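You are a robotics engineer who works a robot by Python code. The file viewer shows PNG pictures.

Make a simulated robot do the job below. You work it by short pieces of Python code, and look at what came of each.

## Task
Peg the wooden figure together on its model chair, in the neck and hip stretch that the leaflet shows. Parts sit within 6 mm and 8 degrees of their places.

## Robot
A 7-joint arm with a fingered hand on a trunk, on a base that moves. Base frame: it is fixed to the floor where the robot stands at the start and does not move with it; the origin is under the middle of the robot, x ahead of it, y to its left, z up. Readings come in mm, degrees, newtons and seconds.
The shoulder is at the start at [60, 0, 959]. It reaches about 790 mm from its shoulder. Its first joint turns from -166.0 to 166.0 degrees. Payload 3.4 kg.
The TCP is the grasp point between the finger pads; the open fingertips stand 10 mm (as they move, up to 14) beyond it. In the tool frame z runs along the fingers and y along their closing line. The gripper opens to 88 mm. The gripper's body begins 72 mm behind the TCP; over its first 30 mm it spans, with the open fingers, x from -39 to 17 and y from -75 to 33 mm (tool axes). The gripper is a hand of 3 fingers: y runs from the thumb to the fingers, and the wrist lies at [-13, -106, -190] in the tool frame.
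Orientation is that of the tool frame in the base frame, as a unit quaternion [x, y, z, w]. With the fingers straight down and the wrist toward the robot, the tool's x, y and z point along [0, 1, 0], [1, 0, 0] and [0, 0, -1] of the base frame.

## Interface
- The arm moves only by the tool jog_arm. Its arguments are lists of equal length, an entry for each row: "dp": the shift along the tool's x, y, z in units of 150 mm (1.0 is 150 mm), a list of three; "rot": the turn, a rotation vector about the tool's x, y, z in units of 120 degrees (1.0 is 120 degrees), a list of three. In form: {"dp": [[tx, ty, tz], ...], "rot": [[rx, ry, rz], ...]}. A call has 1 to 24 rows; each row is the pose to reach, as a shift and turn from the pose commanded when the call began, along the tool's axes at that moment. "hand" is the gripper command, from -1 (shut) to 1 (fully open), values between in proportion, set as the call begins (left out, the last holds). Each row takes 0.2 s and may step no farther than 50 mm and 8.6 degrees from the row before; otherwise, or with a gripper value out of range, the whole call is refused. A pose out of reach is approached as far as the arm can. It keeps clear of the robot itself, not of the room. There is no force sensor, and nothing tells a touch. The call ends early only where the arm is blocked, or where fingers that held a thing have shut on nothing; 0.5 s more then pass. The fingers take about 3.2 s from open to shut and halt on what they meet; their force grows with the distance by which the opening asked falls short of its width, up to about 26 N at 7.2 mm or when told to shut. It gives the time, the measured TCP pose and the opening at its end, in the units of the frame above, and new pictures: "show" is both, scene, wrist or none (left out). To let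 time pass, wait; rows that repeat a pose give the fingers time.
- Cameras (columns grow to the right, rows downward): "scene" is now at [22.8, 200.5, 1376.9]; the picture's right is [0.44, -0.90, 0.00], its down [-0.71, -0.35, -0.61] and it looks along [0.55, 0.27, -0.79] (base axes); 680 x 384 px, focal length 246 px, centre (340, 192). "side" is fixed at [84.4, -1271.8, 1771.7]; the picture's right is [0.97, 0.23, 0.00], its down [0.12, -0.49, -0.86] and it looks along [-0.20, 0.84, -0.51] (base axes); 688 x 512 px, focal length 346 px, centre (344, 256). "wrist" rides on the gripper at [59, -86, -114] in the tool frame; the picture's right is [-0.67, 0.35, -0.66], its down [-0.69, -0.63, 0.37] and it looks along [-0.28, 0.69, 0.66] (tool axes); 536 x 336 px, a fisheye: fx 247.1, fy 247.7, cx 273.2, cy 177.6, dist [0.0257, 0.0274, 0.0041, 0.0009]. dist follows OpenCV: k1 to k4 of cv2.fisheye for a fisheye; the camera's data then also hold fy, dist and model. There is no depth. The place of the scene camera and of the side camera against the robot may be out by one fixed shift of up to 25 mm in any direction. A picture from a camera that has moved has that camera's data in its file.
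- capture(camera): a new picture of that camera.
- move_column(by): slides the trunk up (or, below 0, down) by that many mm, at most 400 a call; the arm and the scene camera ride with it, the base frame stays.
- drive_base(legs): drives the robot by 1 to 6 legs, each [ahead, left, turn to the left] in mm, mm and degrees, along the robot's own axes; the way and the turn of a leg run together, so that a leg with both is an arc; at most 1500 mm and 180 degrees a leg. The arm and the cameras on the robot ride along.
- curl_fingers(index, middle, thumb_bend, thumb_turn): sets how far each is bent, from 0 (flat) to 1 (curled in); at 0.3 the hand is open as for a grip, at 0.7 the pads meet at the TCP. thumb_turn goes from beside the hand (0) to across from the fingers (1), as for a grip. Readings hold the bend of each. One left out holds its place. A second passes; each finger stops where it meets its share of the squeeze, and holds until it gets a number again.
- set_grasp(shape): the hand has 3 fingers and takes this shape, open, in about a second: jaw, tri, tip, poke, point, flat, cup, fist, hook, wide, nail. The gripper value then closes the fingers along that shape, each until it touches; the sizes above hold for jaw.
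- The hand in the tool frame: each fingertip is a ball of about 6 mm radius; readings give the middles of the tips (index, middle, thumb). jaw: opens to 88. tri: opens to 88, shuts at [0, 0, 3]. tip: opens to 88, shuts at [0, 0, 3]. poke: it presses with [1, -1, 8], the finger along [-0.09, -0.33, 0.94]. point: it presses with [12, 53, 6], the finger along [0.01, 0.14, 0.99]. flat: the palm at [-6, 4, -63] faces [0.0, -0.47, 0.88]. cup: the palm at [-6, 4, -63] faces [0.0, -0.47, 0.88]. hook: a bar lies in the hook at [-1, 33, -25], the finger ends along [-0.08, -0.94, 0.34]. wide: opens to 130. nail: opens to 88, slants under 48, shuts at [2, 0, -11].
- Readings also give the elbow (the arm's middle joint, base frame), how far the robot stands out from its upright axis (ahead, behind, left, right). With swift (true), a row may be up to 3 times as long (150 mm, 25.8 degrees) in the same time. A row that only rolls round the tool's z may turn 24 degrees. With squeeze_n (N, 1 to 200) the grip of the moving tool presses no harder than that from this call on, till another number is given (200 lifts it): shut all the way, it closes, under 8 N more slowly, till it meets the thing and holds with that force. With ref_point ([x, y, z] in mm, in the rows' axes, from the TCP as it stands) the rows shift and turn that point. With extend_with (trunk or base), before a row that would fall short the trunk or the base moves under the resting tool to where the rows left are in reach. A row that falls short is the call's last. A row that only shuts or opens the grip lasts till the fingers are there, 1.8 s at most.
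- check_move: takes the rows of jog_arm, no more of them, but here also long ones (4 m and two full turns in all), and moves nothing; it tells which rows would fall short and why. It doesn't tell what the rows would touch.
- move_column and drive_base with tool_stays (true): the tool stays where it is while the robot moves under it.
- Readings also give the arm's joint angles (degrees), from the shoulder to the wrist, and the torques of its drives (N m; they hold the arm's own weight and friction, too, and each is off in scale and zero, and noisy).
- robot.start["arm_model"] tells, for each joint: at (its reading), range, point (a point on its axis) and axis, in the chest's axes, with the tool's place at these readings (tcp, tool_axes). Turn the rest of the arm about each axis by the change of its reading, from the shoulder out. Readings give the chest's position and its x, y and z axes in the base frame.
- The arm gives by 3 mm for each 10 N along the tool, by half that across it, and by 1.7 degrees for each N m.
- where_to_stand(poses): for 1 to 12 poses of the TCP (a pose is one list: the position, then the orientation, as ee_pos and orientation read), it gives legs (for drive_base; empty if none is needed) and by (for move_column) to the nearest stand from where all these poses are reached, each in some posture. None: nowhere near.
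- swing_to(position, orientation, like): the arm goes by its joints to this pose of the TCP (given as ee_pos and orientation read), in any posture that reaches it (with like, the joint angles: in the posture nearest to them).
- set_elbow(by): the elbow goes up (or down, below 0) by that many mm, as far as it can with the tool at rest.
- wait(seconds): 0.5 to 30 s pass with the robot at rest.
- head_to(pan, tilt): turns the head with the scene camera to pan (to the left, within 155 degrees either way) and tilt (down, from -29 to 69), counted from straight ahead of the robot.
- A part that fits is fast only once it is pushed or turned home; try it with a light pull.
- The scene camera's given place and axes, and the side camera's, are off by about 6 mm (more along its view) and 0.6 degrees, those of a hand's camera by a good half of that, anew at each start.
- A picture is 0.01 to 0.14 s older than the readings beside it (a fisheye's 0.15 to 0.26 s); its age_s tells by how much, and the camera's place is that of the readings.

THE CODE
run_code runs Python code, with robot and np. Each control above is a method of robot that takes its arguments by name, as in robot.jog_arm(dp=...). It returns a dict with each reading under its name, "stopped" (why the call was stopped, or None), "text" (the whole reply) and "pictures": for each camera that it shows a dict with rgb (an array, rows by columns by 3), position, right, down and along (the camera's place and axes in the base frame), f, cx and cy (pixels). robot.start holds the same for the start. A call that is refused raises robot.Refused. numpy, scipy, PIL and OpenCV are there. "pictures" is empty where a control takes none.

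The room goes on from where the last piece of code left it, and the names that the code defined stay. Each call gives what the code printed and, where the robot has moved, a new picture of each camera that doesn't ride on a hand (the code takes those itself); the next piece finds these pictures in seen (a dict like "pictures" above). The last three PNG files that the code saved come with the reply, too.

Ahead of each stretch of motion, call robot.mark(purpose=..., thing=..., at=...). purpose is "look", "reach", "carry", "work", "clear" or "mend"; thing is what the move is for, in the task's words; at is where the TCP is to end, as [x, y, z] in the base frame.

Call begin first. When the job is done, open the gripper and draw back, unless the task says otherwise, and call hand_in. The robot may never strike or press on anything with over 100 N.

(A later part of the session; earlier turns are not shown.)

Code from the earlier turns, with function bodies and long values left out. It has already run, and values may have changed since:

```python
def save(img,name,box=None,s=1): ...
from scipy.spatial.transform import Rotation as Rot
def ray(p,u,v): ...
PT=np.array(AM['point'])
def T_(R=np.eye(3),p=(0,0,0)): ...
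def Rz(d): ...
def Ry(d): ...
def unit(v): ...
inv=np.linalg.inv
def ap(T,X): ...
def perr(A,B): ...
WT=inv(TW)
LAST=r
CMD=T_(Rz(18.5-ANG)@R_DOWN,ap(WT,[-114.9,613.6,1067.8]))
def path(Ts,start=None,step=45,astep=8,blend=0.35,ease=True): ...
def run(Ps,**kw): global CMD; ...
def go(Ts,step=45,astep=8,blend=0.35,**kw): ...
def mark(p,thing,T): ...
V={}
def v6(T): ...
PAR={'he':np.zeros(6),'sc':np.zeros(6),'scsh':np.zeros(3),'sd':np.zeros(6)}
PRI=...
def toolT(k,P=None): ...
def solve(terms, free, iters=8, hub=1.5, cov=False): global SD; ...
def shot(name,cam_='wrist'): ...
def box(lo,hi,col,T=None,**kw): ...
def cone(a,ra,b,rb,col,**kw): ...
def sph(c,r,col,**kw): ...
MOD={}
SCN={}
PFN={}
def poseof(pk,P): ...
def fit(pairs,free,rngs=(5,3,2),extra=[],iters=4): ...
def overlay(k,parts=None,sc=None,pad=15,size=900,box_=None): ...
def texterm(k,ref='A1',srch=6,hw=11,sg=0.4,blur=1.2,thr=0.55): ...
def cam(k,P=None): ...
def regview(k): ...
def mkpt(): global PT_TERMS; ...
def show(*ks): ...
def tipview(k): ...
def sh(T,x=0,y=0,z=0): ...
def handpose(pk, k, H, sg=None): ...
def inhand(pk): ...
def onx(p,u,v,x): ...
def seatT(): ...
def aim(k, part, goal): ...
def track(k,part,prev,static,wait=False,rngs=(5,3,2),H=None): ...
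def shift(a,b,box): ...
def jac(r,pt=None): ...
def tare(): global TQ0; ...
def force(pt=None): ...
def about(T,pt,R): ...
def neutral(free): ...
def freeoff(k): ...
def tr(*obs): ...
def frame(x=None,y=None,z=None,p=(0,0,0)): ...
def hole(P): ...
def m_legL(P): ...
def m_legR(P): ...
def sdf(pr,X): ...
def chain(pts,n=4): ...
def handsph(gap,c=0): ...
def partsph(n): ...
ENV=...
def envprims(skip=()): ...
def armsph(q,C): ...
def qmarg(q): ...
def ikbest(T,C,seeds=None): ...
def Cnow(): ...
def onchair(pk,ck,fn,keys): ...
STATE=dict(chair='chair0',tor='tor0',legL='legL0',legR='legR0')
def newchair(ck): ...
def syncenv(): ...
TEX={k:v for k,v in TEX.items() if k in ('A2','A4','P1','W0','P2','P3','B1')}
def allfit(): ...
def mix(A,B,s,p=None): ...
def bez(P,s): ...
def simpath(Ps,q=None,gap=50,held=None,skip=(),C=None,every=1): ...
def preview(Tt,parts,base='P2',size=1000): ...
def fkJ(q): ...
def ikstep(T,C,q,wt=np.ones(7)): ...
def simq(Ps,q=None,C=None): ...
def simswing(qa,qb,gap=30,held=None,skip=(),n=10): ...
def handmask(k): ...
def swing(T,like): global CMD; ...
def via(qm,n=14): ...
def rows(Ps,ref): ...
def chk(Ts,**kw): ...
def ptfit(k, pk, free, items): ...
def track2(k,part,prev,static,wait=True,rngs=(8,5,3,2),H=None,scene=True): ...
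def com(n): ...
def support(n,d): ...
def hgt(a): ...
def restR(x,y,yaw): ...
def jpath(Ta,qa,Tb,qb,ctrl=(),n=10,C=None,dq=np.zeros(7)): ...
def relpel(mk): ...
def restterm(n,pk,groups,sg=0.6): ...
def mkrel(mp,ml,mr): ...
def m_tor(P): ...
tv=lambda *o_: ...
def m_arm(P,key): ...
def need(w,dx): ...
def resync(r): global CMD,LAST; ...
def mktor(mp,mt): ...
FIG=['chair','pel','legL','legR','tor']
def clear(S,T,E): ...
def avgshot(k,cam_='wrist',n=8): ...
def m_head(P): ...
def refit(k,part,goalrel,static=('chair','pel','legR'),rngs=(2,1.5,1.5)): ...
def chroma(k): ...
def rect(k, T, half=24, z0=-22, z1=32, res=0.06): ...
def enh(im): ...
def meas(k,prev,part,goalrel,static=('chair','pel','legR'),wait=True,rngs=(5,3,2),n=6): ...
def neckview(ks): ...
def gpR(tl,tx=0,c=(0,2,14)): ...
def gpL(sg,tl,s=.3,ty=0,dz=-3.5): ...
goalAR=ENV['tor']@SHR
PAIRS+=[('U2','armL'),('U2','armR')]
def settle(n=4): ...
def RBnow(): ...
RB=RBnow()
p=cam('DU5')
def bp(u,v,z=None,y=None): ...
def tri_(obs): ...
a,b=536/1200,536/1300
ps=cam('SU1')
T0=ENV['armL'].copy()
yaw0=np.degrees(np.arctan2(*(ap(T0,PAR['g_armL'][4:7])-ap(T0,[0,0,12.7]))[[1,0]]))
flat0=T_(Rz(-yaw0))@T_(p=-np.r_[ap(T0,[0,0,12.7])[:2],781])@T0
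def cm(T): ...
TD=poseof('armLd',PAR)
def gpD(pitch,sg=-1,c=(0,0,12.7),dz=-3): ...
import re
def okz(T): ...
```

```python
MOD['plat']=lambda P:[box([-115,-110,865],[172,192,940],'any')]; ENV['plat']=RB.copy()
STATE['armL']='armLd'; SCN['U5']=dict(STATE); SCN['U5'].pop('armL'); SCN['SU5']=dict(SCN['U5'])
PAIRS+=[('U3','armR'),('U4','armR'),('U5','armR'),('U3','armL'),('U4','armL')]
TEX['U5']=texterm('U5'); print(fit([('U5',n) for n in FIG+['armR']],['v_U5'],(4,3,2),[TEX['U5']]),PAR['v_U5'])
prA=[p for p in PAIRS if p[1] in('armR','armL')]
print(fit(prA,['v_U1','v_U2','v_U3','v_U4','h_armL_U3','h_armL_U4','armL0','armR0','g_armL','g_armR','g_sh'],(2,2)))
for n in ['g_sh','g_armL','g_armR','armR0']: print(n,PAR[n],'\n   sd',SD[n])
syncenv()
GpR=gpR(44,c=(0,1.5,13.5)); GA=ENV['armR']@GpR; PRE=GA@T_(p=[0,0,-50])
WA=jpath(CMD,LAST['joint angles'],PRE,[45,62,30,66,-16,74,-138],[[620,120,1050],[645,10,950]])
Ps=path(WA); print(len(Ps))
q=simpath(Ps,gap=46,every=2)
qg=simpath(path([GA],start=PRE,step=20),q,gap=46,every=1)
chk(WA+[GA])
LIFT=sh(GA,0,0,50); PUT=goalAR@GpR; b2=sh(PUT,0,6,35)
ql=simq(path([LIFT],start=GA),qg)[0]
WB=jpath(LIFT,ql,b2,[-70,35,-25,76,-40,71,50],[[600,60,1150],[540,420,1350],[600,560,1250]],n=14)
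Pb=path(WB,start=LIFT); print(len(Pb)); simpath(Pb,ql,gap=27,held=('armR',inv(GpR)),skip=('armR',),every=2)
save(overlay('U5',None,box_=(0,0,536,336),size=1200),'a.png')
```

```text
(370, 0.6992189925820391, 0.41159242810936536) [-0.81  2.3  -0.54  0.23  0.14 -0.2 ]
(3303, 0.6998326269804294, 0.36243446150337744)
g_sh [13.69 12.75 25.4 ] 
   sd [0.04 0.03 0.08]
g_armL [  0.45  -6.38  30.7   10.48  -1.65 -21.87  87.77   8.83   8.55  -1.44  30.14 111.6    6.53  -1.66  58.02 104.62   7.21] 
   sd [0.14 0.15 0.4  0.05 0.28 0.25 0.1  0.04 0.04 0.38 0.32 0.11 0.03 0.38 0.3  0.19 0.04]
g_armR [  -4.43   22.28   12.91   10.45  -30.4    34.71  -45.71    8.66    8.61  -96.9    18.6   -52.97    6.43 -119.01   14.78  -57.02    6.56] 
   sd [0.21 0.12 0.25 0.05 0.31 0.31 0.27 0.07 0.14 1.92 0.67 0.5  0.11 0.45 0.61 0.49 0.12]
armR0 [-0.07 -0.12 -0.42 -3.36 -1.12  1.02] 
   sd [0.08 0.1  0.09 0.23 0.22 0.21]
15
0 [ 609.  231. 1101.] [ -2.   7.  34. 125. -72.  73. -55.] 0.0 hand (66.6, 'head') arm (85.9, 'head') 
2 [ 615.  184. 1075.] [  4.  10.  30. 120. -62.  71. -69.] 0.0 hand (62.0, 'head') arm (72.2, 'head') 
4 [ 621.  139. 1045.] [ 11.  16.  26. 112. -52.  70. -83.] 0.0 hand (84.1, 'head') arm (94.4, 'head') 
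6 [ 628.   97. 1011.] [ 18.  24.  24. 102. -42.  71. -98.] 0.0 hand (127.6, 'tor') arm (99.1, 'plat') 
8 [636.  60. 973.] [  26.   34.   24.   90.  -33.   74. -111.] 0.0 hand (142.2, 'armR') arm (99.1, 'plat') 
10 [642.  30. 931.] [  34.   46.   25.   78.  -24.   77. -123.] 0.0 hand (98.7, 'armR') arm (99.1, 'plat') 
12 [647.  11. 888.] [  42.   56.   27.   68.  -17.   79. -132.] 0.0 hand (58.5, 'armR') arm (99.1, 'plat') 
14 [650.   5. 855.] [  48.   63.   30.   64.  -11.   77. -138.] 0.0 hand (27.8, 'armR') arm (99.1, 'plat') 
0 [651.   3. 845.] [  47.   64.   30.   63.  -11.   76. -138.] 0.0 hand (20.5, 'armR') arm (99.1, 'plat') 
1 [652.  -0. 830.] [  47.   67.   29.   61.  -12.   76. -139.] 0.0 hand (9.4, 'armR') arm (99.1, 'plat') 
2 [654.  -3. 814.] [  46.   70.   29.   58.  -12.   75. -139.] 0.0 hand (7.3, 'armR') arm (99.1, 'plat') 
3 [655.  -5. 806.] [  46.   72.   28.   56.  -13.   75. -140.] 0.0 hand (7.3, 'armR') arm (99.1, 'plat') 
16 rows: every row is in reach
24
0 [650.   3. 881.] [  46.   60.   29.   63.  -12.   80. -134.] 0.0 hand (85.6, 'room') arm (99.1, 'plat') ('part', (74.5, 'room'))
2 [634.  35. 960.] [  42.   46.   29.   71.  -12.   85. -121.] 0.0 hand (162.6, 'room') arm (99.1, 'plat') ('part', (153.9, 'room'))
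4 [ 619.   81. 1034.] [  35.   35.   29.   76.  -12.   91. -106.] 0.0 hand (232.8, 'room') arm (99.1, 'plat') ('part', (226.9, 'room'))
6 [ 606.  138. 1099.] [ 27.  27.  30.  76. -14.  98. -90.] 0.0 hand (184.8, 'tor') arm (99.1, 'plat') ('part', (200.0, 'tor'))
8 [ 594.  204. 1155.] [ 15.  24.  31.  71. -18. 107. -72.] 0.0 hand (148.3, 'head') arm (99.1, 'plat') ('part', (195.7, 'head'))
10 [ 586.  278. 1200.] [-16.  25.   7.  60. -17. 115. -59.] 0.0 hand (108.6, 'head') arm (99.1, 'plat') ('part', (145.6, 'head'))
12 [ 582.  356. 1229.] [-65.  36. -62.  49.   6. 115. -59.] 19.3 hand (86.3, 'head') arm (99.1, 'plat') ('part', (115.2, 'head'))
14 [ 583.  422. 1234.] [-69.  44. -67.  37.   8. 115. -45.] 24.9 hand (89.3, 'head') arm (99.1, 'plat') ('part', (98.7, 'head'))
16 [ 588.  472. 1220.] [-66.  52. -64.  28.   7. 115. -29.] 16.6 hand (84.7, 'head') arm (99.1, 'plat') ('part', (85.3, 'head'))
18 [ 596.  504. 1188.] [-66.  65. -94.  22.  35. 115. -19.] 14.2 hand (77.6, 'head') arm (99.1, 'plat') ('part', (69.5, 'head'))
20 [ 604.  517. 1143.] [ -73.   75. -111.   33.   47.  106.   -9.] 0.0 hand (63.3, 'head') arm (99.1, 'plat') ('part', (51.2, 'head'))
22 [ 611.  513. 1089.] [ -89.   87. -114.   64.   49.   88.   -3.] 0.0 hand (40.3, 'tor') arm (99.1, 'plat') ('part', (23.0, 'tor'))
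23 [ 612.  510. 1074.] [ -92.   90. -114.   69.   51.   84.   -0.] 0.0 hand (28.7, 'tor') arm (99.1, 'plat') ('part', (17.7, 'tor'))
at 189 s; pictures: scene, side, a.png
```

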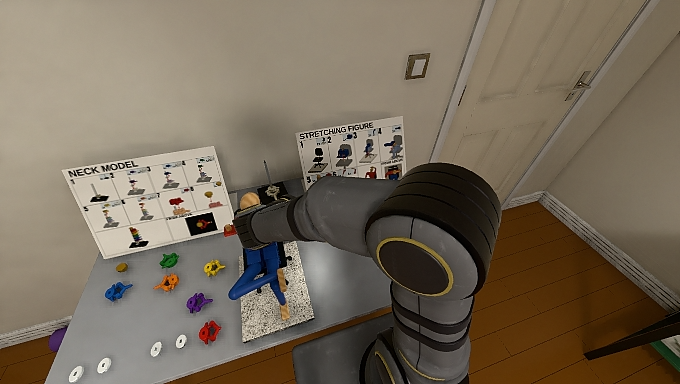

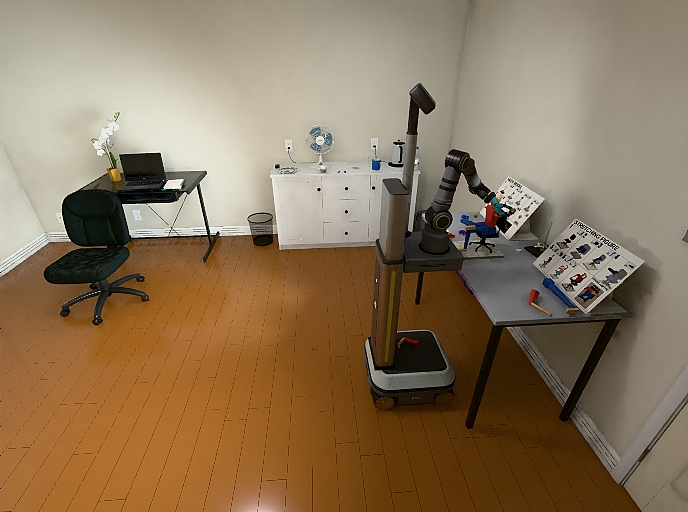

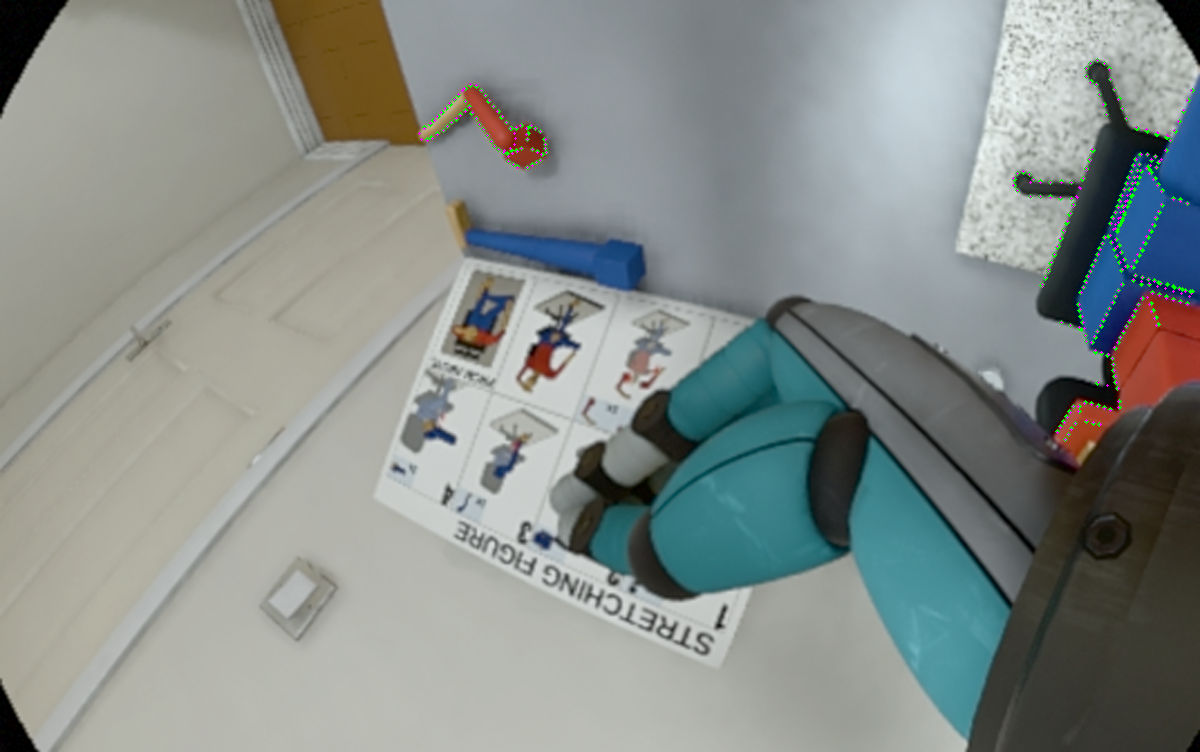

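```python
WB=jpath(LIFT,ql,b2,[-70,35,-25,76,-40,71,50],[[600,60,1100],[560,420,1290],[600,560,1220]],n=14,dq=[0,0,0,0,0,-25,0])
Pb=path(WB,start=LIFT); print(len(Pb)); simpath(Pb,ql,gap=27,held=('armR',inv(GpR)),skip=('armR',),every=2)
mark('reach','right arm',GA)
r=go(WA,hand=0.07)
settle(); shot('V1'); avgshot('V1',n=4); SCN['V1']={'armR':'armR0'}
print(fit([('V1','armR')],['v_V1'],(6,3,2)),perr(toolT('V1'),CMD),SD['v_V1'])
save(overlay('V1',None,box_=(0,0,536,336),size=1400),'a.png')
```

```text
21
0 [650.   5. 880.] [  47.   58.   30.   68.  -11.   76. -134.] 0.0 hand (84.8, 'room') arm (99.1, 'plat') ('part', (73.8, 'room'))
2 [633.  43. 957.] [  45.   37.   30.   86.  -11.   70. -119.] 0.0 hand (158.1, 'room') arm (99.1, 'plat') ('part', (149.7, 'room'))
4 [ 618.   97. 1025.] [  41.   21.   32.   96.  -10.   69. -104.] 0.0 hand (152.2, 'tor') arm (99.1, 'plat') ('part', (217.8, 'room'))
6 [ 606.  160. 1084.] [ 34.   9.  36.  99. -10.  72. -87.] 0.0 hand (156.1, 'tor') arm (99.1, 'plat') ('part', (173.4, 'tor'))
8 [ 597.  232. 1133.] [ 26.   4.  41.  96. -14.  77. -68.] 0.0 hand (117.3, 'head') arm (99.1, 'plat') ('part', (163.5, 'head'))
10 [ 591.  311. 1172.] [ 15.   8.  47.  87. -24.  84. -44.] 0.0 hand (71.7, 'head') arm (99.1, 'plat') ('part', (103.8, 'head'))
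12 [ 589.  395. 1195.] [ -4.  20.  49.  73. -41.  95. -20.] 0.0 hand (54.8, 'head') arm (99.1, 'plat') ('part', (63.9, 'head'))
14 [ 593.  470. 1190.] [-25.  33.  44.  58. -57. 102.  -0.] 0.0 hand (61.9, 'head') arm (99.1, 'plat') ('part', (54.1, 'head'))
16 [ 601.  509. 1158.] [-34.  40.  39.  54. -65. 102.  17.] 0.0 hand (67.2, 'head') arm (99.1, 'plat') ('part', (53.5, 'head'))
18 [ 608.  518. 1113.] [-37.  42.  35.  61. -70.  98.  38.] 0.0 hand (55.5, 'head') arm (99.1, 'plat') ('part', (44.9, 'head'))
20 [ 612.  510. 1074.] [-37.  42.  32.  69. -73.  96.  55.] 0.0 hand (28.7, 'tor') arm (99.1, 'plat') ('part', (17.7, 'tor'))
t 192.7 stopped None pos [649.25   6.3  855.3 ] err [-0.34  1.34  0.56 -0.23 -0.17 -0.17] gap 46.1 
 q [46.8, 62.3, 28.6, 64.4, -10.0, 76.2, -137.9] tq [-0.17, -10.99, 2.09, -4.83, 0.28, 0.08, -0.05] 
 tips [[4.7, 28.9, 3.5], [-8.8, 30.4, 3.0], [0.7, -31.1, 1.9]] elbow [ 412.47   48.49 1194.3 ]
V1 tool err by camera [-1.06  1.4   0.33 -0.14 -0.17 -0.27]
V1 noise 3.55 3.41
(174, 0.8355912821578774, 0.3777535275857357) [-2.16  1.69  2.03 -0.17 -0.09 -0.02] [0.52 0.48 0.34 0.14 0.15 0.1 ]
at 193 s; pictures: scene, side, a.png
```

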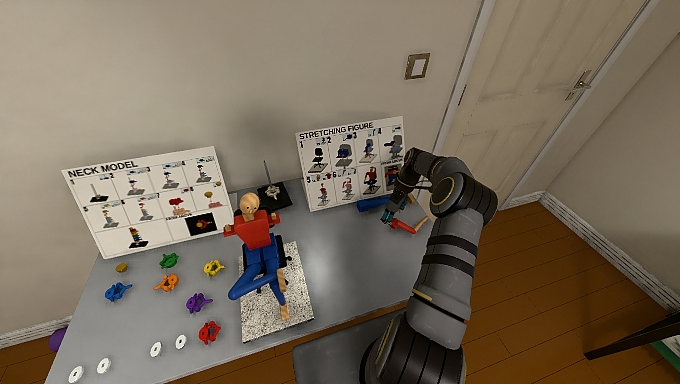

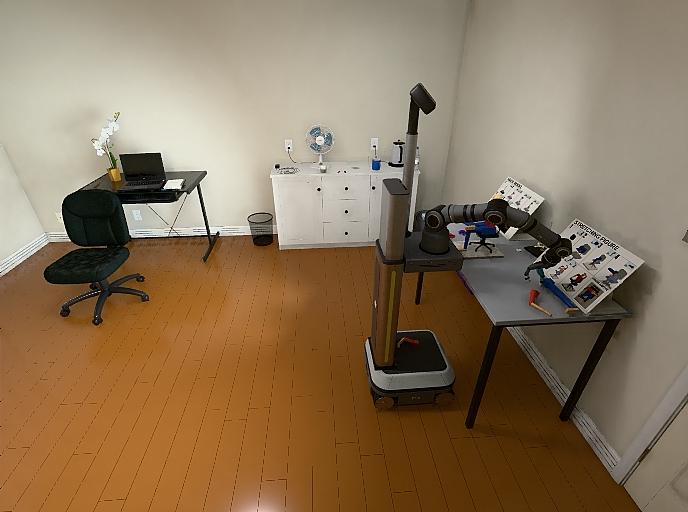

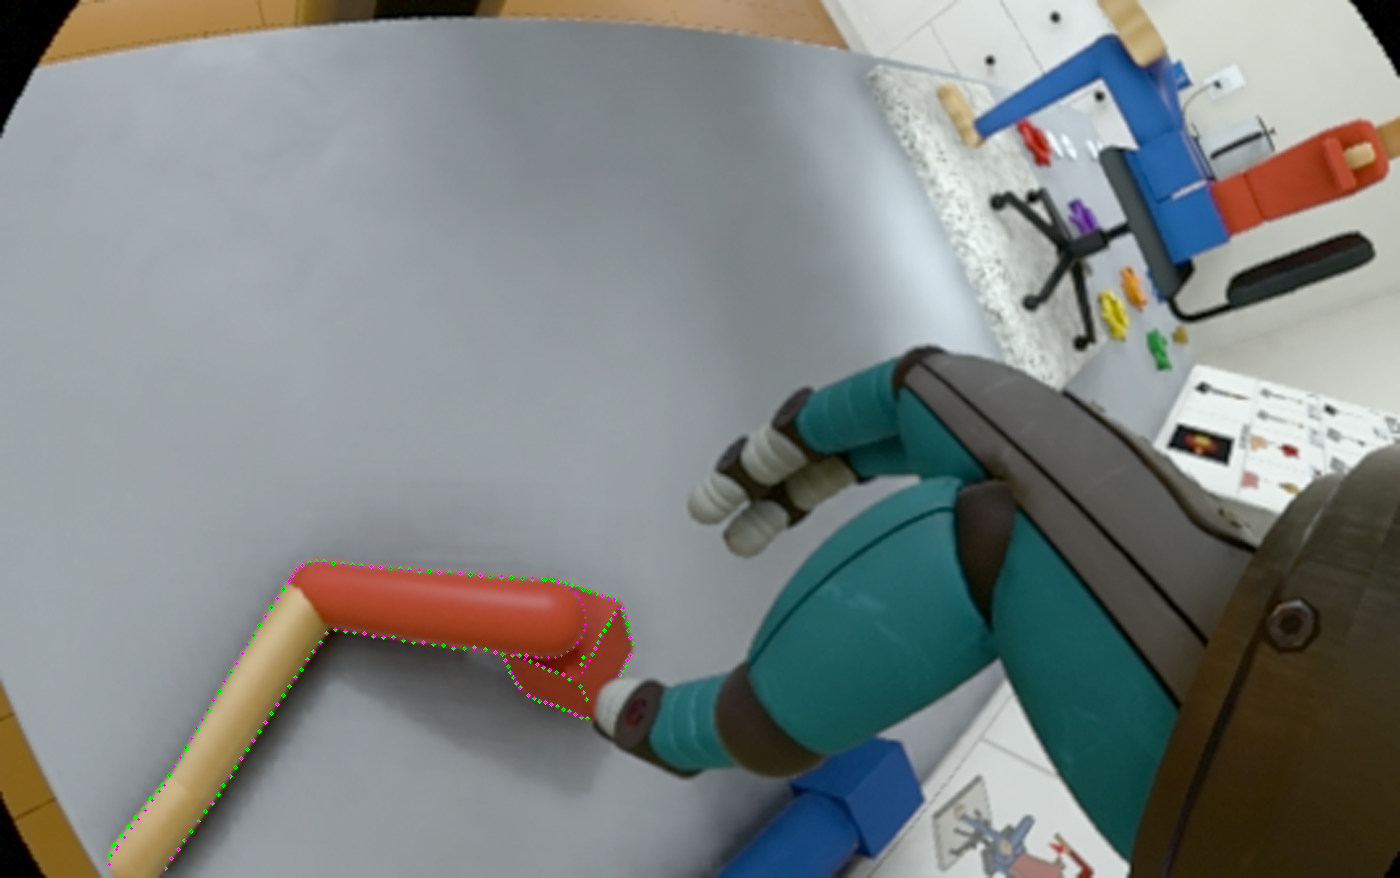

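```python
SCN['V1']=dict(SCN['U5']); PAIRS+=[('V1','armR')]
print(fit([('V1',n) for n in FIG+['armR']],['v_V1'],(3,2)),perr(toolT('V1'),CMD))
prR=[p for p in PAIRS if p[1]=='armR']
print(fit(prR+[('V1',n) for n in FIG],['v_V1','armR0','g_armR'],(3,2,2)),perr(toolT('V1'),CMD))
for n in ['g_armR','armR0']: print(n,PAR[n],'\n   sd',SD[n])
syncenv(); GA=ENV['armR']@GpR; e=perr(toolT('V1'),CMD)[:3]; GAc=sh(GA,*(-e))
print(clear(handsph(46),GA,envprims(('armR',))))
mark('reach','right arm',GAc)
r=go([GAc],step=20)
settle(); shot('V2'); avgshot('V2',n=4); SCN['V2']=dict(SCN['V1'])
print(fit([('V2',n) for n in FIG+['armR']],['v_V2'],(5,3,2)),perr(toolT('V2'),CMD)); print('tool vs wanted',v6(inv(GA)@toolT('V2')))
print('tips in part',ap(inv(ENV['armR'])@toolT('V2'),V['V2']['tips']).round(1))
save(overlay('V2',None,box_=(0,0,536,336),size=1400),'a.png')
```

```text
(521, 0.7581653719673408, 0.4036362577403778) [-1.67  2.22  1.64 -0.71  0.63  0.25]
(1949, 0.7337278886192051, 0.39418022326800894) [-1.59  2.22  1.63 -0.72  0.67  0.27]
g_armR [  -4.41   22.2    13.05   10.44  -30.49   34.93  -45.77    8.73    8.56  -93.55   19.68  -52.25    6.51 -118.07   15.59  -57.01    6.89] 
   sd [0.15 0.09 0.2  0.05 0.26 0.27 0.21 0.05 0.09 1.17 0.51 0.4  0.07 0.38 0.53 0.45 0.09]
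armR0 [-0.07 -0.17 -0.45 -3.58 -1.07  1.1 ] 
   sd [0.07 0.07 0.05 0.21 0.2  0.19]
(9.5, 'room', [6.0, 29.0, 3.0])
t 194.0 stopped None pos [655.05  -6.78 804.6 ] err [-1.4   0.14  0.28  0.23  0.06 -0.08] gap 46.1 
 q [44.9, 72.6, 27.0, 54.3, -11.2, 76.1, -140.7] tq [-0.35, -10.88, 1.55, -4.58, 0.14, 0.09, -0.05] 
 tips [[4.7, 28.9, 3.5], [-8.8, 30.4, 3.0], [0.7, -31.1, 1.9]] elbow [ 426.58   42.73 1148.9 ]
V2 tool err by camera [-1.41 -0.49  0.3   0.31  0.03 -0.29]
V2 noise 4.88 0.97
(482, 0.6222760872954326, 0.41435380209367245) [-2.41  0.81  1.41  0.24  0.39 -0.08]
tool vs wanted [ 1.33 -0.89  0.39 -0.38  0.27  0.03]
tips in part [[ 29.    6.4   7.8]
 [ 30.5  -3.   17.5]
 [-31.    4.4  11.4]]
at 194 s; pictures: scene, side, a.png
```

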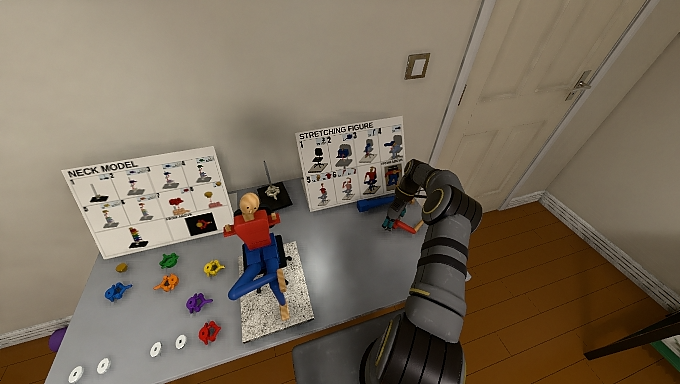

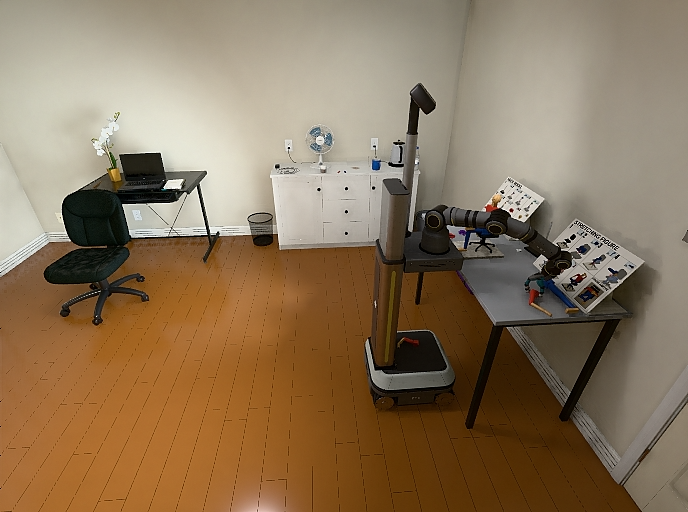

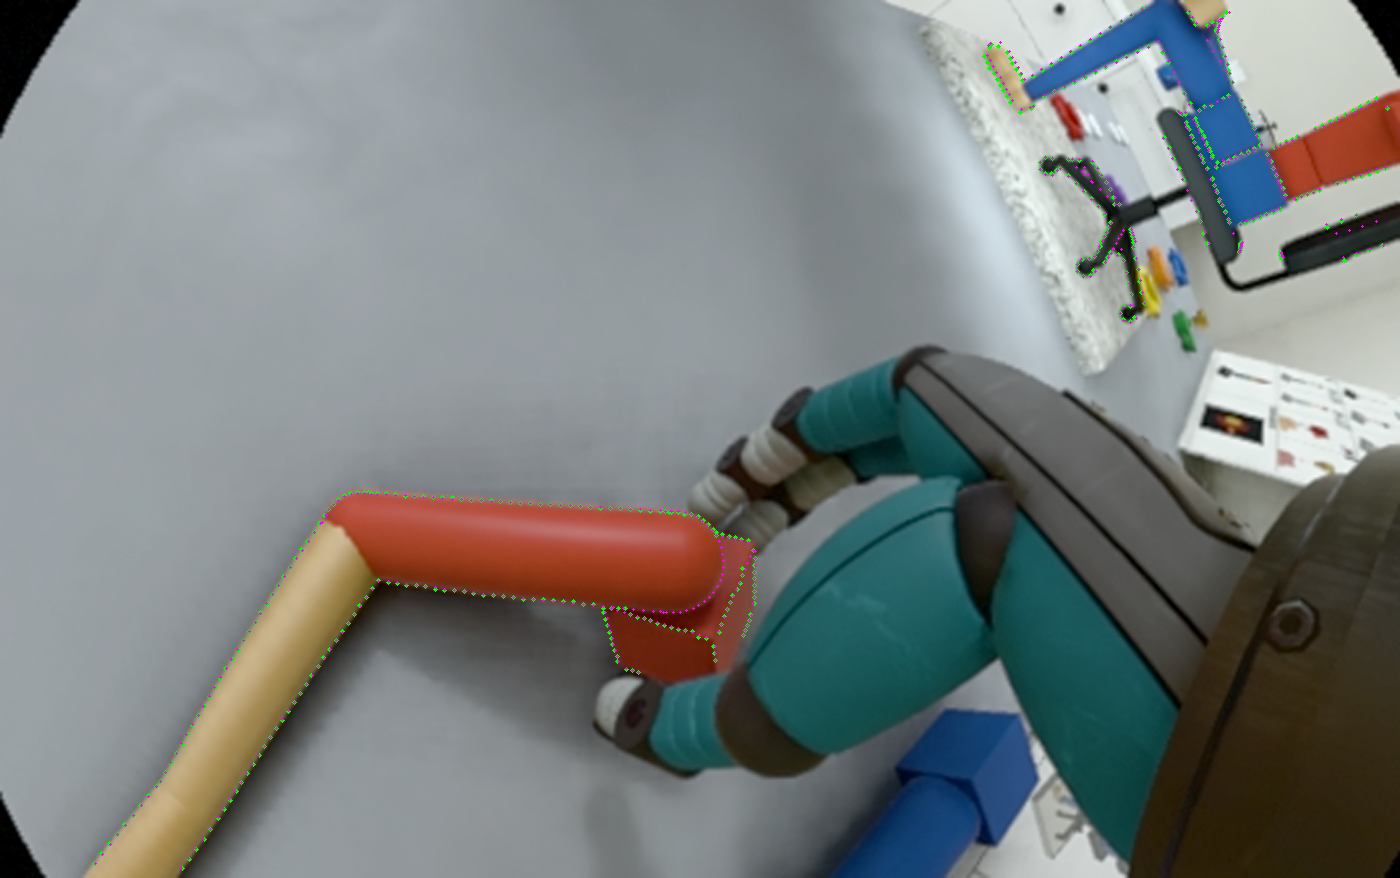

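```python
PAIRS+=[('V2','armR')]
r=run([CMD],hand=-1,squeeze_n=10)
settle(); shot('V3'); SCN['V3']=dict(SCN['V1']); SCN['V3']['armR']='armR_V3'
hk=handpose('armR_V3','V3',inv(toolT('V2'))@ENV['armR'],[4,4,4,5,5,5]); res=fit([('V3','armR')],[hk],(6,3,2)); print(res,PAR[hk],SD[hk])
H=inhand('armR_V3'); print('tips in part',ap(inv(H),V['V3']['tips']).round(1).tolist())
save(overlay('V3',['armR'],box_=(0,0,536,336),size=1000),'a.png')
if 18<LAST['finger_gap']<30 and np.abs(PAR[hk]).max()<7:
    PUT=goalAR@inv(H); mark('carry','right arm',PUT)
    r=go([sh(CMD,0,0,50)],step=25)
    settle(); shot('V4'); avgshot('V4',n=4); SCN['V4']=dict(SCN['V1']); SCN['V4']['armR']='armR_V4'
    hk=handpose('armR_V4','V4',H,[4,4,4,5,5,5]); res=fit([('V4','armR')],[hk],(6,3,2)); print(res,PAR[hk],SD[hk])
    H=inhand('armR_V4'); print('tips in part',ap(inv(H),V['V4']['tips']).round(1).tolist())
    save(overlay('V4',['armR'],box_=(0,0,536,336),size=1000),'b.png')
```

```text
t 195.8 stopped None pos [654.86  -6.72 804.6 ] err [-1.59  0.2   0.28  0.24 -0.06 -0.07] gap 22.9 
 q [44.9, 72.5, 27.0, 54.4, -11.2, 76.1, -140.7] tq [-0.34, -11.03, 1.73, -4.86, 0.17, 0.1, 0.01] 
 tips [[5.5, 16.1, 3.7], [-9.1, 15.9, 3.0], [-0.4, -20.2, 2.0]] elbow [ 426.06   44.36 1148.4 ]
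V3 tool err by camera [-1.61 -0.34  0.29  0.29  0.02 -0.31]
(187, 0.7184822946379608, 0.37753142555013647) [-2.53  0.66  0.86  0.46 -0.35 -0.59] [0.1  0.14 0.1  0.22 0.2  0.23]
tips in part [[18.7, 6.4, 6.0], [18.7, -3.6, 16.7], [-17.5, 2.8, 11.4]]
t 196.9 stopped None pos [656.9   -8.21 854.6 ] err [ 0.46 -1.3   0.28  0.24 -0.06 -0.07] gap 22.6 
 q [45.9, 66.0, 28.1, 57.1, -10.1, 79.9, -139.5] tq [-0.4, -11.36, 2.03, -5.62, 0.24, 0.19, 0.04] 
 tips [[5.9, 14.8, 3.5], [-9.1, 15.9, 3.0], [-0.4, -20.2, 2.0]] elbow [ 421.08   45.22 1178.2 ]
V4 tool err by camera [-0.52 -0.52 -0.06  0.29 -0.07 -0.25]
V4 noise 3.3 1.01
(176, 0.5658583634767783, 0.30456798359488824) [-0.09 -0.01 -0.23 -1.32 -0.85  1.6 ] [0.1  0.15 0.11 0.23 0.2  0.24]
tips in part [[17.8, 6.2, 6.0], [18.9, -4.5, 16.5], [-17.2, 3.1, 11.9]]
at 197 s; pictures: scene, side, a.png, b.png
```

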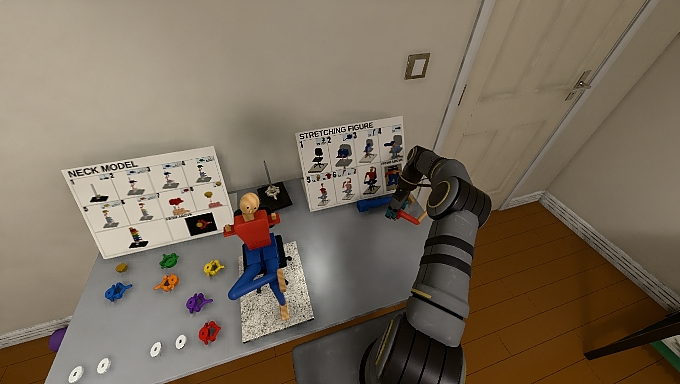

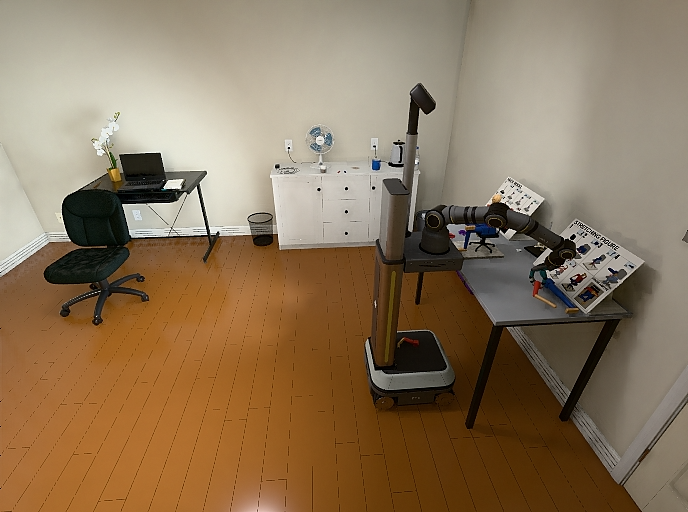

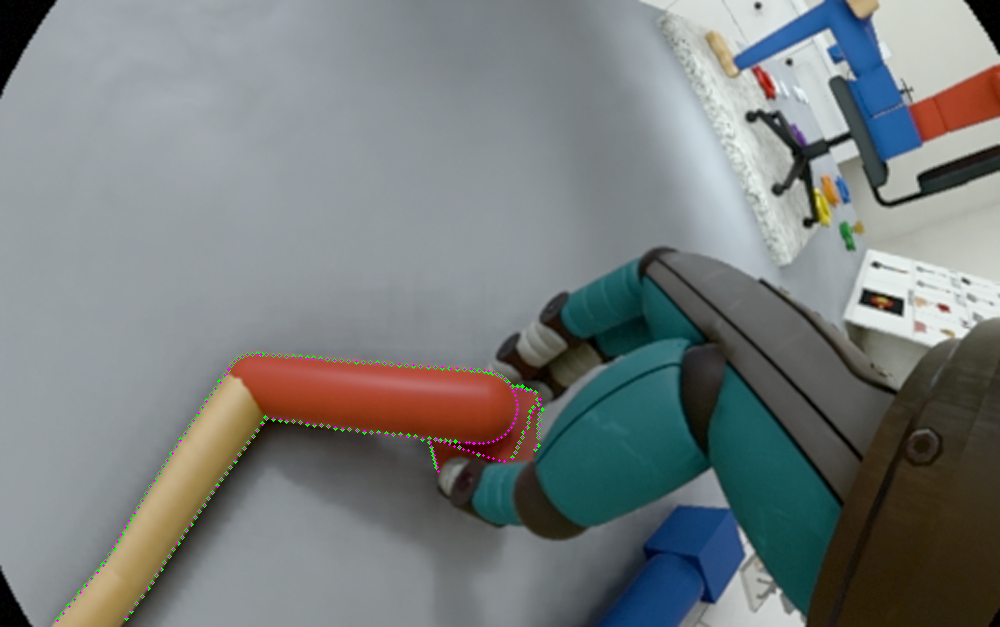

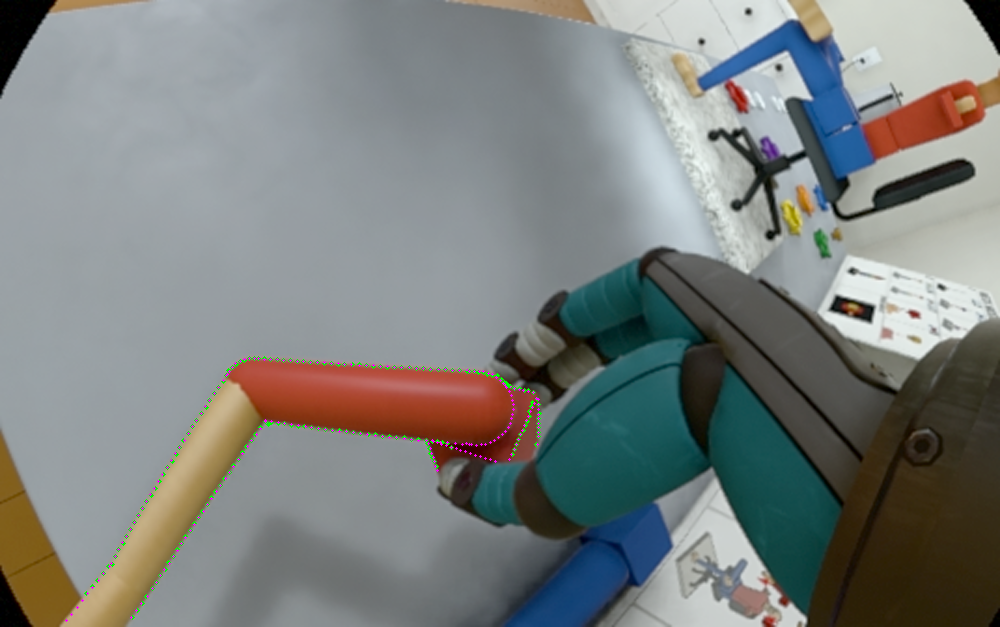

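```python
PAIRS+=[('V3','armR'),('V4','armR')]
PUT=goalAR@inv(H); b2=sh(PUT,0,6,33)
WB=jpath(CMD,LAST['joint angles'],b2,[-70,35,-25,76,-40,71,50],[[600,60,1100],[560,420,1290],[600,560,1220]],n=14,dq=[0,0,0,0,0,-25,0])
Pb=path(WB); print(len(Pb)); simpath(Pb,gap=23,held=('armR',H),skip=('armR',),every=4)
if chk(WB):
    r=run(Pb[:8])
    if r['stopped'] is None:
        settle(); shot('V5'); avgshot('V5',n=3); SCN['V5']=dict(SCN['V1']); SCN['V5']['armR']='armR_V5'; shot('SV5','scene'); SCN['SV5']=dict(SCN['V5'])
        hk=handpose('armR_V5','V5',H,[4,4,4,5,5,5]); res=fit([('V5','armR')],[hk],(8,5,3,2)); print(res,PAR[hk],SD[hk])
        save(overlay('V5',None,box_=(0,0,536,336),size=1000),'a.png')
        if res[0]>110 and res[1]<1.2 and np.abs(PAR[hk]).max()<5:
            r=run(Pb[8:])
            if r['stopped'] is None:
                Tp=track2('V6','armR','V5',['tor','head','pel','legL','legR','chair'])
                print('offset',v6(inv(goalAR)@Tp))
                save(overlay('V6',None,box_=(0,0,536,336),size=1400),'b.png')
                save(overlay('SV6',['armR','tor','head']),'c.png')
```

```text
21
0 [651.   3. 878.] [  46.   58.   28.   67.  -10.   76. -135.] 0.0 hand (83.6, 'room') arm (99.1, 'plat') ('part', (74.2, 'room'))
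4 [ 619.   95. 1023.] [  39.   21.   30.   96.   -9.   69. -105.] 0.0 hand (153.4, 'tor') arm (99.1, 'plat') ('part', (218.2, 'room'))
8 [ 597.  230. 1132.] [ 25.   4.  39.  96. -13.  76. -68.] 0.0 hand (119.5, 'head') arm (99.1, 'plat') ('part', (166.7, 'head'))
12 [ 589.  392. 1194.] [ -4.  19.  47.  73. -39.  94. -20.] 0.0 hand (56.7, 'head') arm (99.1, 'plat') ('part', (66.7, 'head'))
16 [ 602.  508. 1157.] [-35.  40.  38.  53. -64. 101.  17.] 0.0 hand (65.8, 'head') arm (99.1, 'plat') ('part', (53.9, 'head'))
20 [ 614.  510. 1071.] [-37.  42.  31.  68. -71.  95.  55.] 0.0 hand (25.1, 'tor') arm (99.1, 'plat') ('part', (17.2, 'tor'))
21 rows: every row is in reach
t 199.1 stopped None pos [ 601.75  193.93 1107.5 ] err [ 0.04  0.79 -0.32  0.01 -0.2  -0.18] gap 22.6 
 q [27.8, 6.1, 34.3, 97.9, -10.5, 73.3, -78.6] tq [-0.62, -4.97, 0.24, -6.81, -0.04, 0.02, -0.03] 
 tips [[5.9, 14.8, 3.5], [-9.1, 15.9, 3.0], [-0.4, -20.2, 2.0]] elbow [ 291.57  206.11 1354.9 ]
V5 tool err by camera [ 0.46  1.08 -1.93  0.13 -0.11 -0.27]
V5 noise 6.2 5.98
(130, 1.2751265059404042, 0.558086750324464) [ 1.39 -1.69 -3.01  4.14  2.14  0.01] [0.17 0.22 0.2  0.42 0.32 0.46]
at 199 s; pictures: scene, side, a.png
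```

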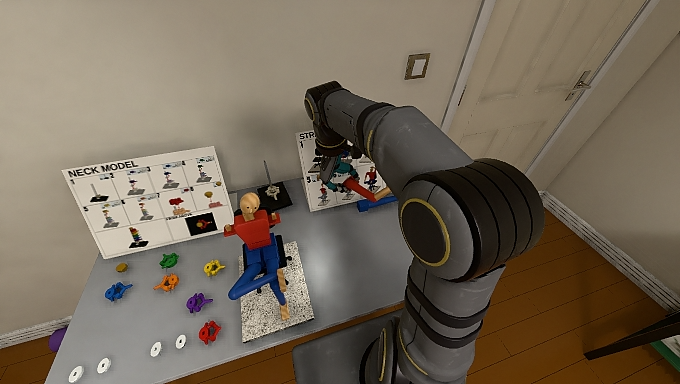

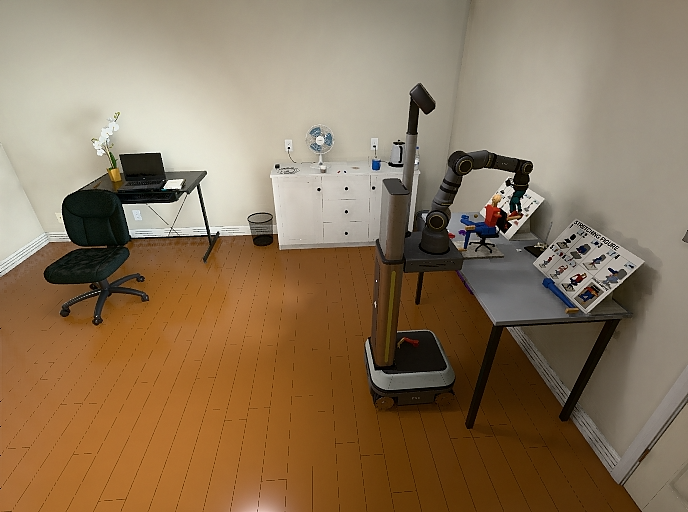

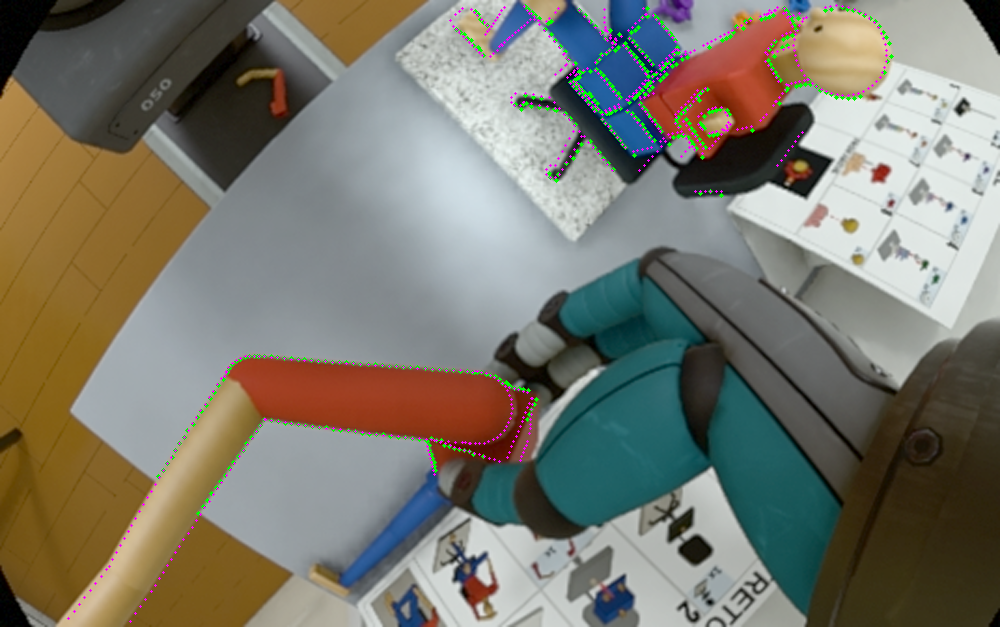

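```python
ACOL=['any']
def m_arm(P,key):
    a,w,h=P['g_sh']; g=P[key]; c=ACOL[0]
    return [box([-a,-w,0],[a,w,h],'red'),cone(g[:3],g[3],g[4:7],g[7],'red'),sph(g[4:7],g[7],'red'),cone(g[4:7],g[8],g[9:12],g[12],c),sph(g[13:16],g[16],c),cone(g[9:12],g[12],g[13:16],g[16],c),sph(g[:3],g[3],'red'),hole(P)]
shot('V5'); avgshot('V5',n=6)
PAR['h_armR_V5'][:]=0; print(fit([('V5','armR')],['h_armR_V5'],(2,2,1.5)),PAR['h_armR_V5'])
TEX['V5']=texterm('V5'); print(fit([('V5',n) for n in FIG],['v_V5'],(4,3,2),[TEX['V5']]),PAR['v_V5'])
SCN['V5']['armL']='armLd'; PRI['armLd']=(PAR['armLd'].copy(),np.array([50,50,50,30.]))
print(fit([('DU5','armL'),('V5','armL')],['armLd'],(4,3,2,1.5)),PAR['armLd'],SD['armLd'])
save(overlay('V5',['armL'],pad=15),'a.png'); save(overlay('V5',['armR'],pad=15,size=1100),'b.png')
```

```text
V5 tool err by camera [ 0.46  1.08 -1.93  0.13 -0.11 -0.27]
V5 noise 3.08 1.12
(171, 0.6993482962565635, 0.4493548694892333) [ 0.17 -0.48 -0.47  1.41  0.56 -0.71]
(621, 0.7231305549314193, 0.3347745134641601) [-0.13  1.05  0.36  0.45 -0.35 -0.39]
(67, 0.8261199710922121, 0.43457072550872267) [ 47.61  41.66 139.14 251.77] [0.65 0.68 0.66 1.56]
at 199 s; pictures: a.png, b.png
```

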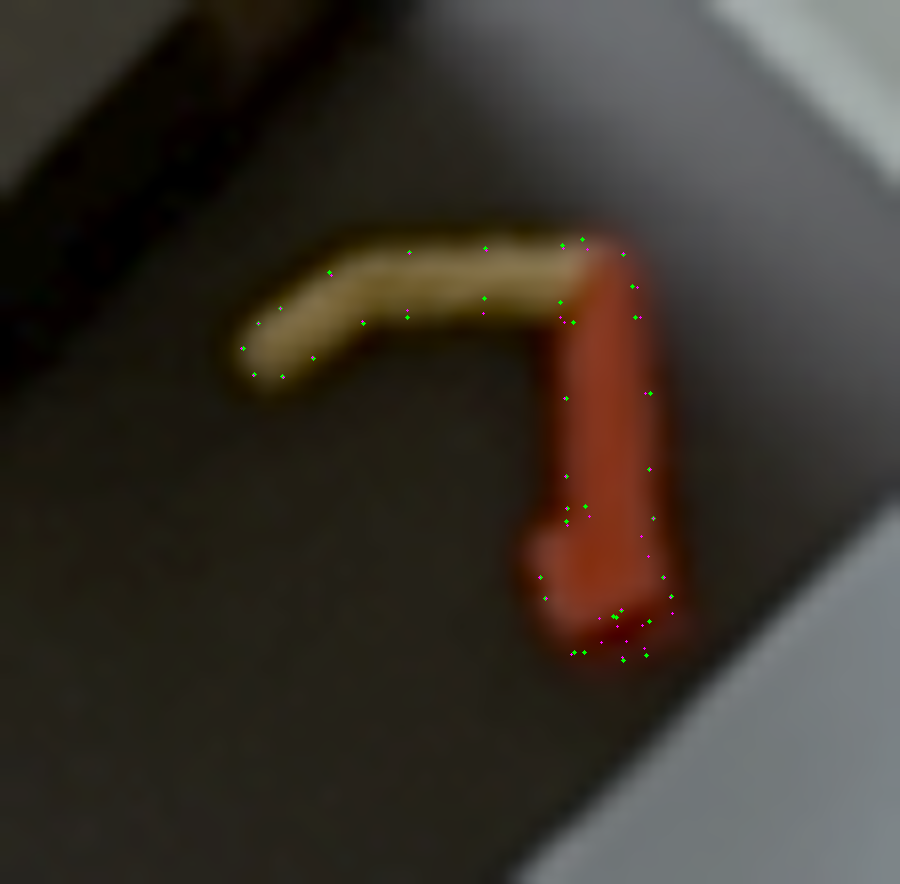

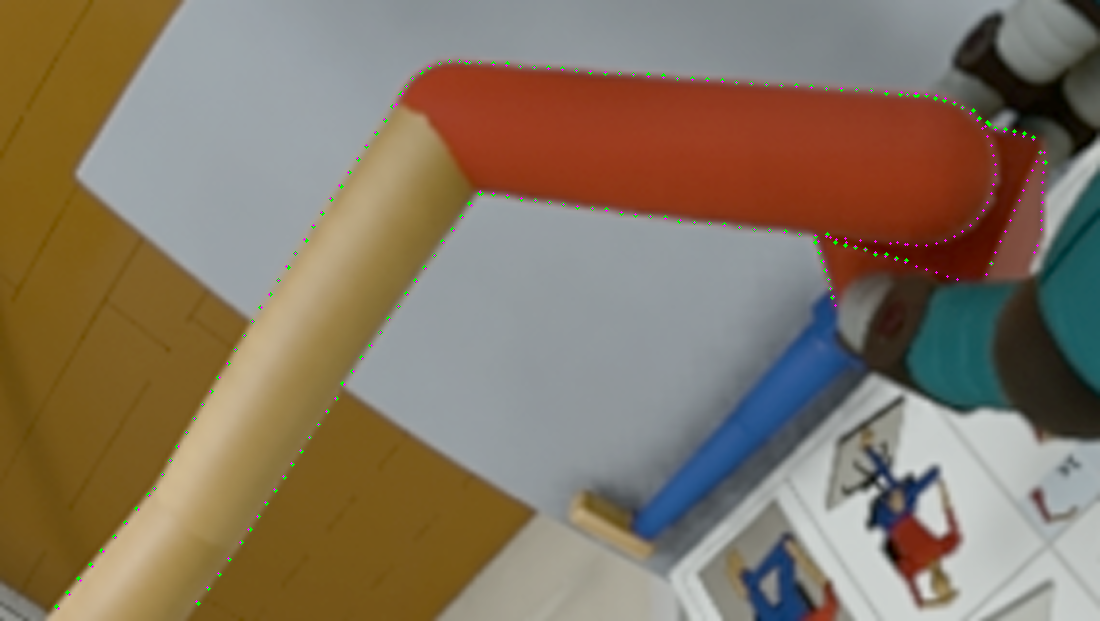

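```python
SCN['V5'].pop('armL')
Pc=path(Pb[8:],blend=.3); print(len(Pc))
r=run(Pc)
if r['stopped'] is None:
    settle()
    Tp=track2('V6','armR','V5',['tor','head','pel','legL','legR','chair'],wait=False,rngs=(3,2,2))
    print('offset',v6(inv(goalAR)@Tp))
    save(overlay('V6',None,box_=(0,0,536,336),size=1500),'b.png')
    save(overlay('SV6',['armR','tor','head']),'c.png')
```

```text
14
t 203.0 stopped None pos [ 616.19  512.52 1069.9 ] err [ 1.71  2.54 -0.75 -0.25  0.19  0.19] gap 22.5 
 q [-37.7, 42.0, 29.2, 68.4, -69.7, 94.1, 54.6] tq [-0.35, -10.06, 1.01, -5.97, -0.79, 0.12, -0.05] 
 tips [[5.4, 15.3, 3.4], [-9.1, 15.9, 3.0], [-0.4, -20.2, 2.0]] elbow [ 377.18  349.05 1272.5 ]
V6 tool err by camera [-0.2   2.65 -3.35 -0.05  0.24  0.18]
part fit (163, 0.8123585366941498, 0.5734827179983528) slip [ 0.08  0.45  0.19 -0.08  0.17 -0.27] sd [0.12 0.16 0.11 0.23 0.21 0.25] 
view fit (449, 0.8810530208275253, 0.461050131843903) tool err [-0.06  2.16 -1.52 -0.11  0.42  0.14] sd [0.19 0.21 0.19 0.05 0.04 0.03]
with scene (183, 0.849091170696939, 0.6030019321314227) [ 0.05  0.06 -0.01 -0.12 -0.24  0.23]
tips in part [[17.9, 6.2, 6.7], [18.5, -3.9, 17.1], [-17.6, 3.1, 12.0]]
offset [ 0.32  8.09 31.25  1.12  0.92 -0.61]
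at 203 s; pictures: scene, side, b.png, c.png
```

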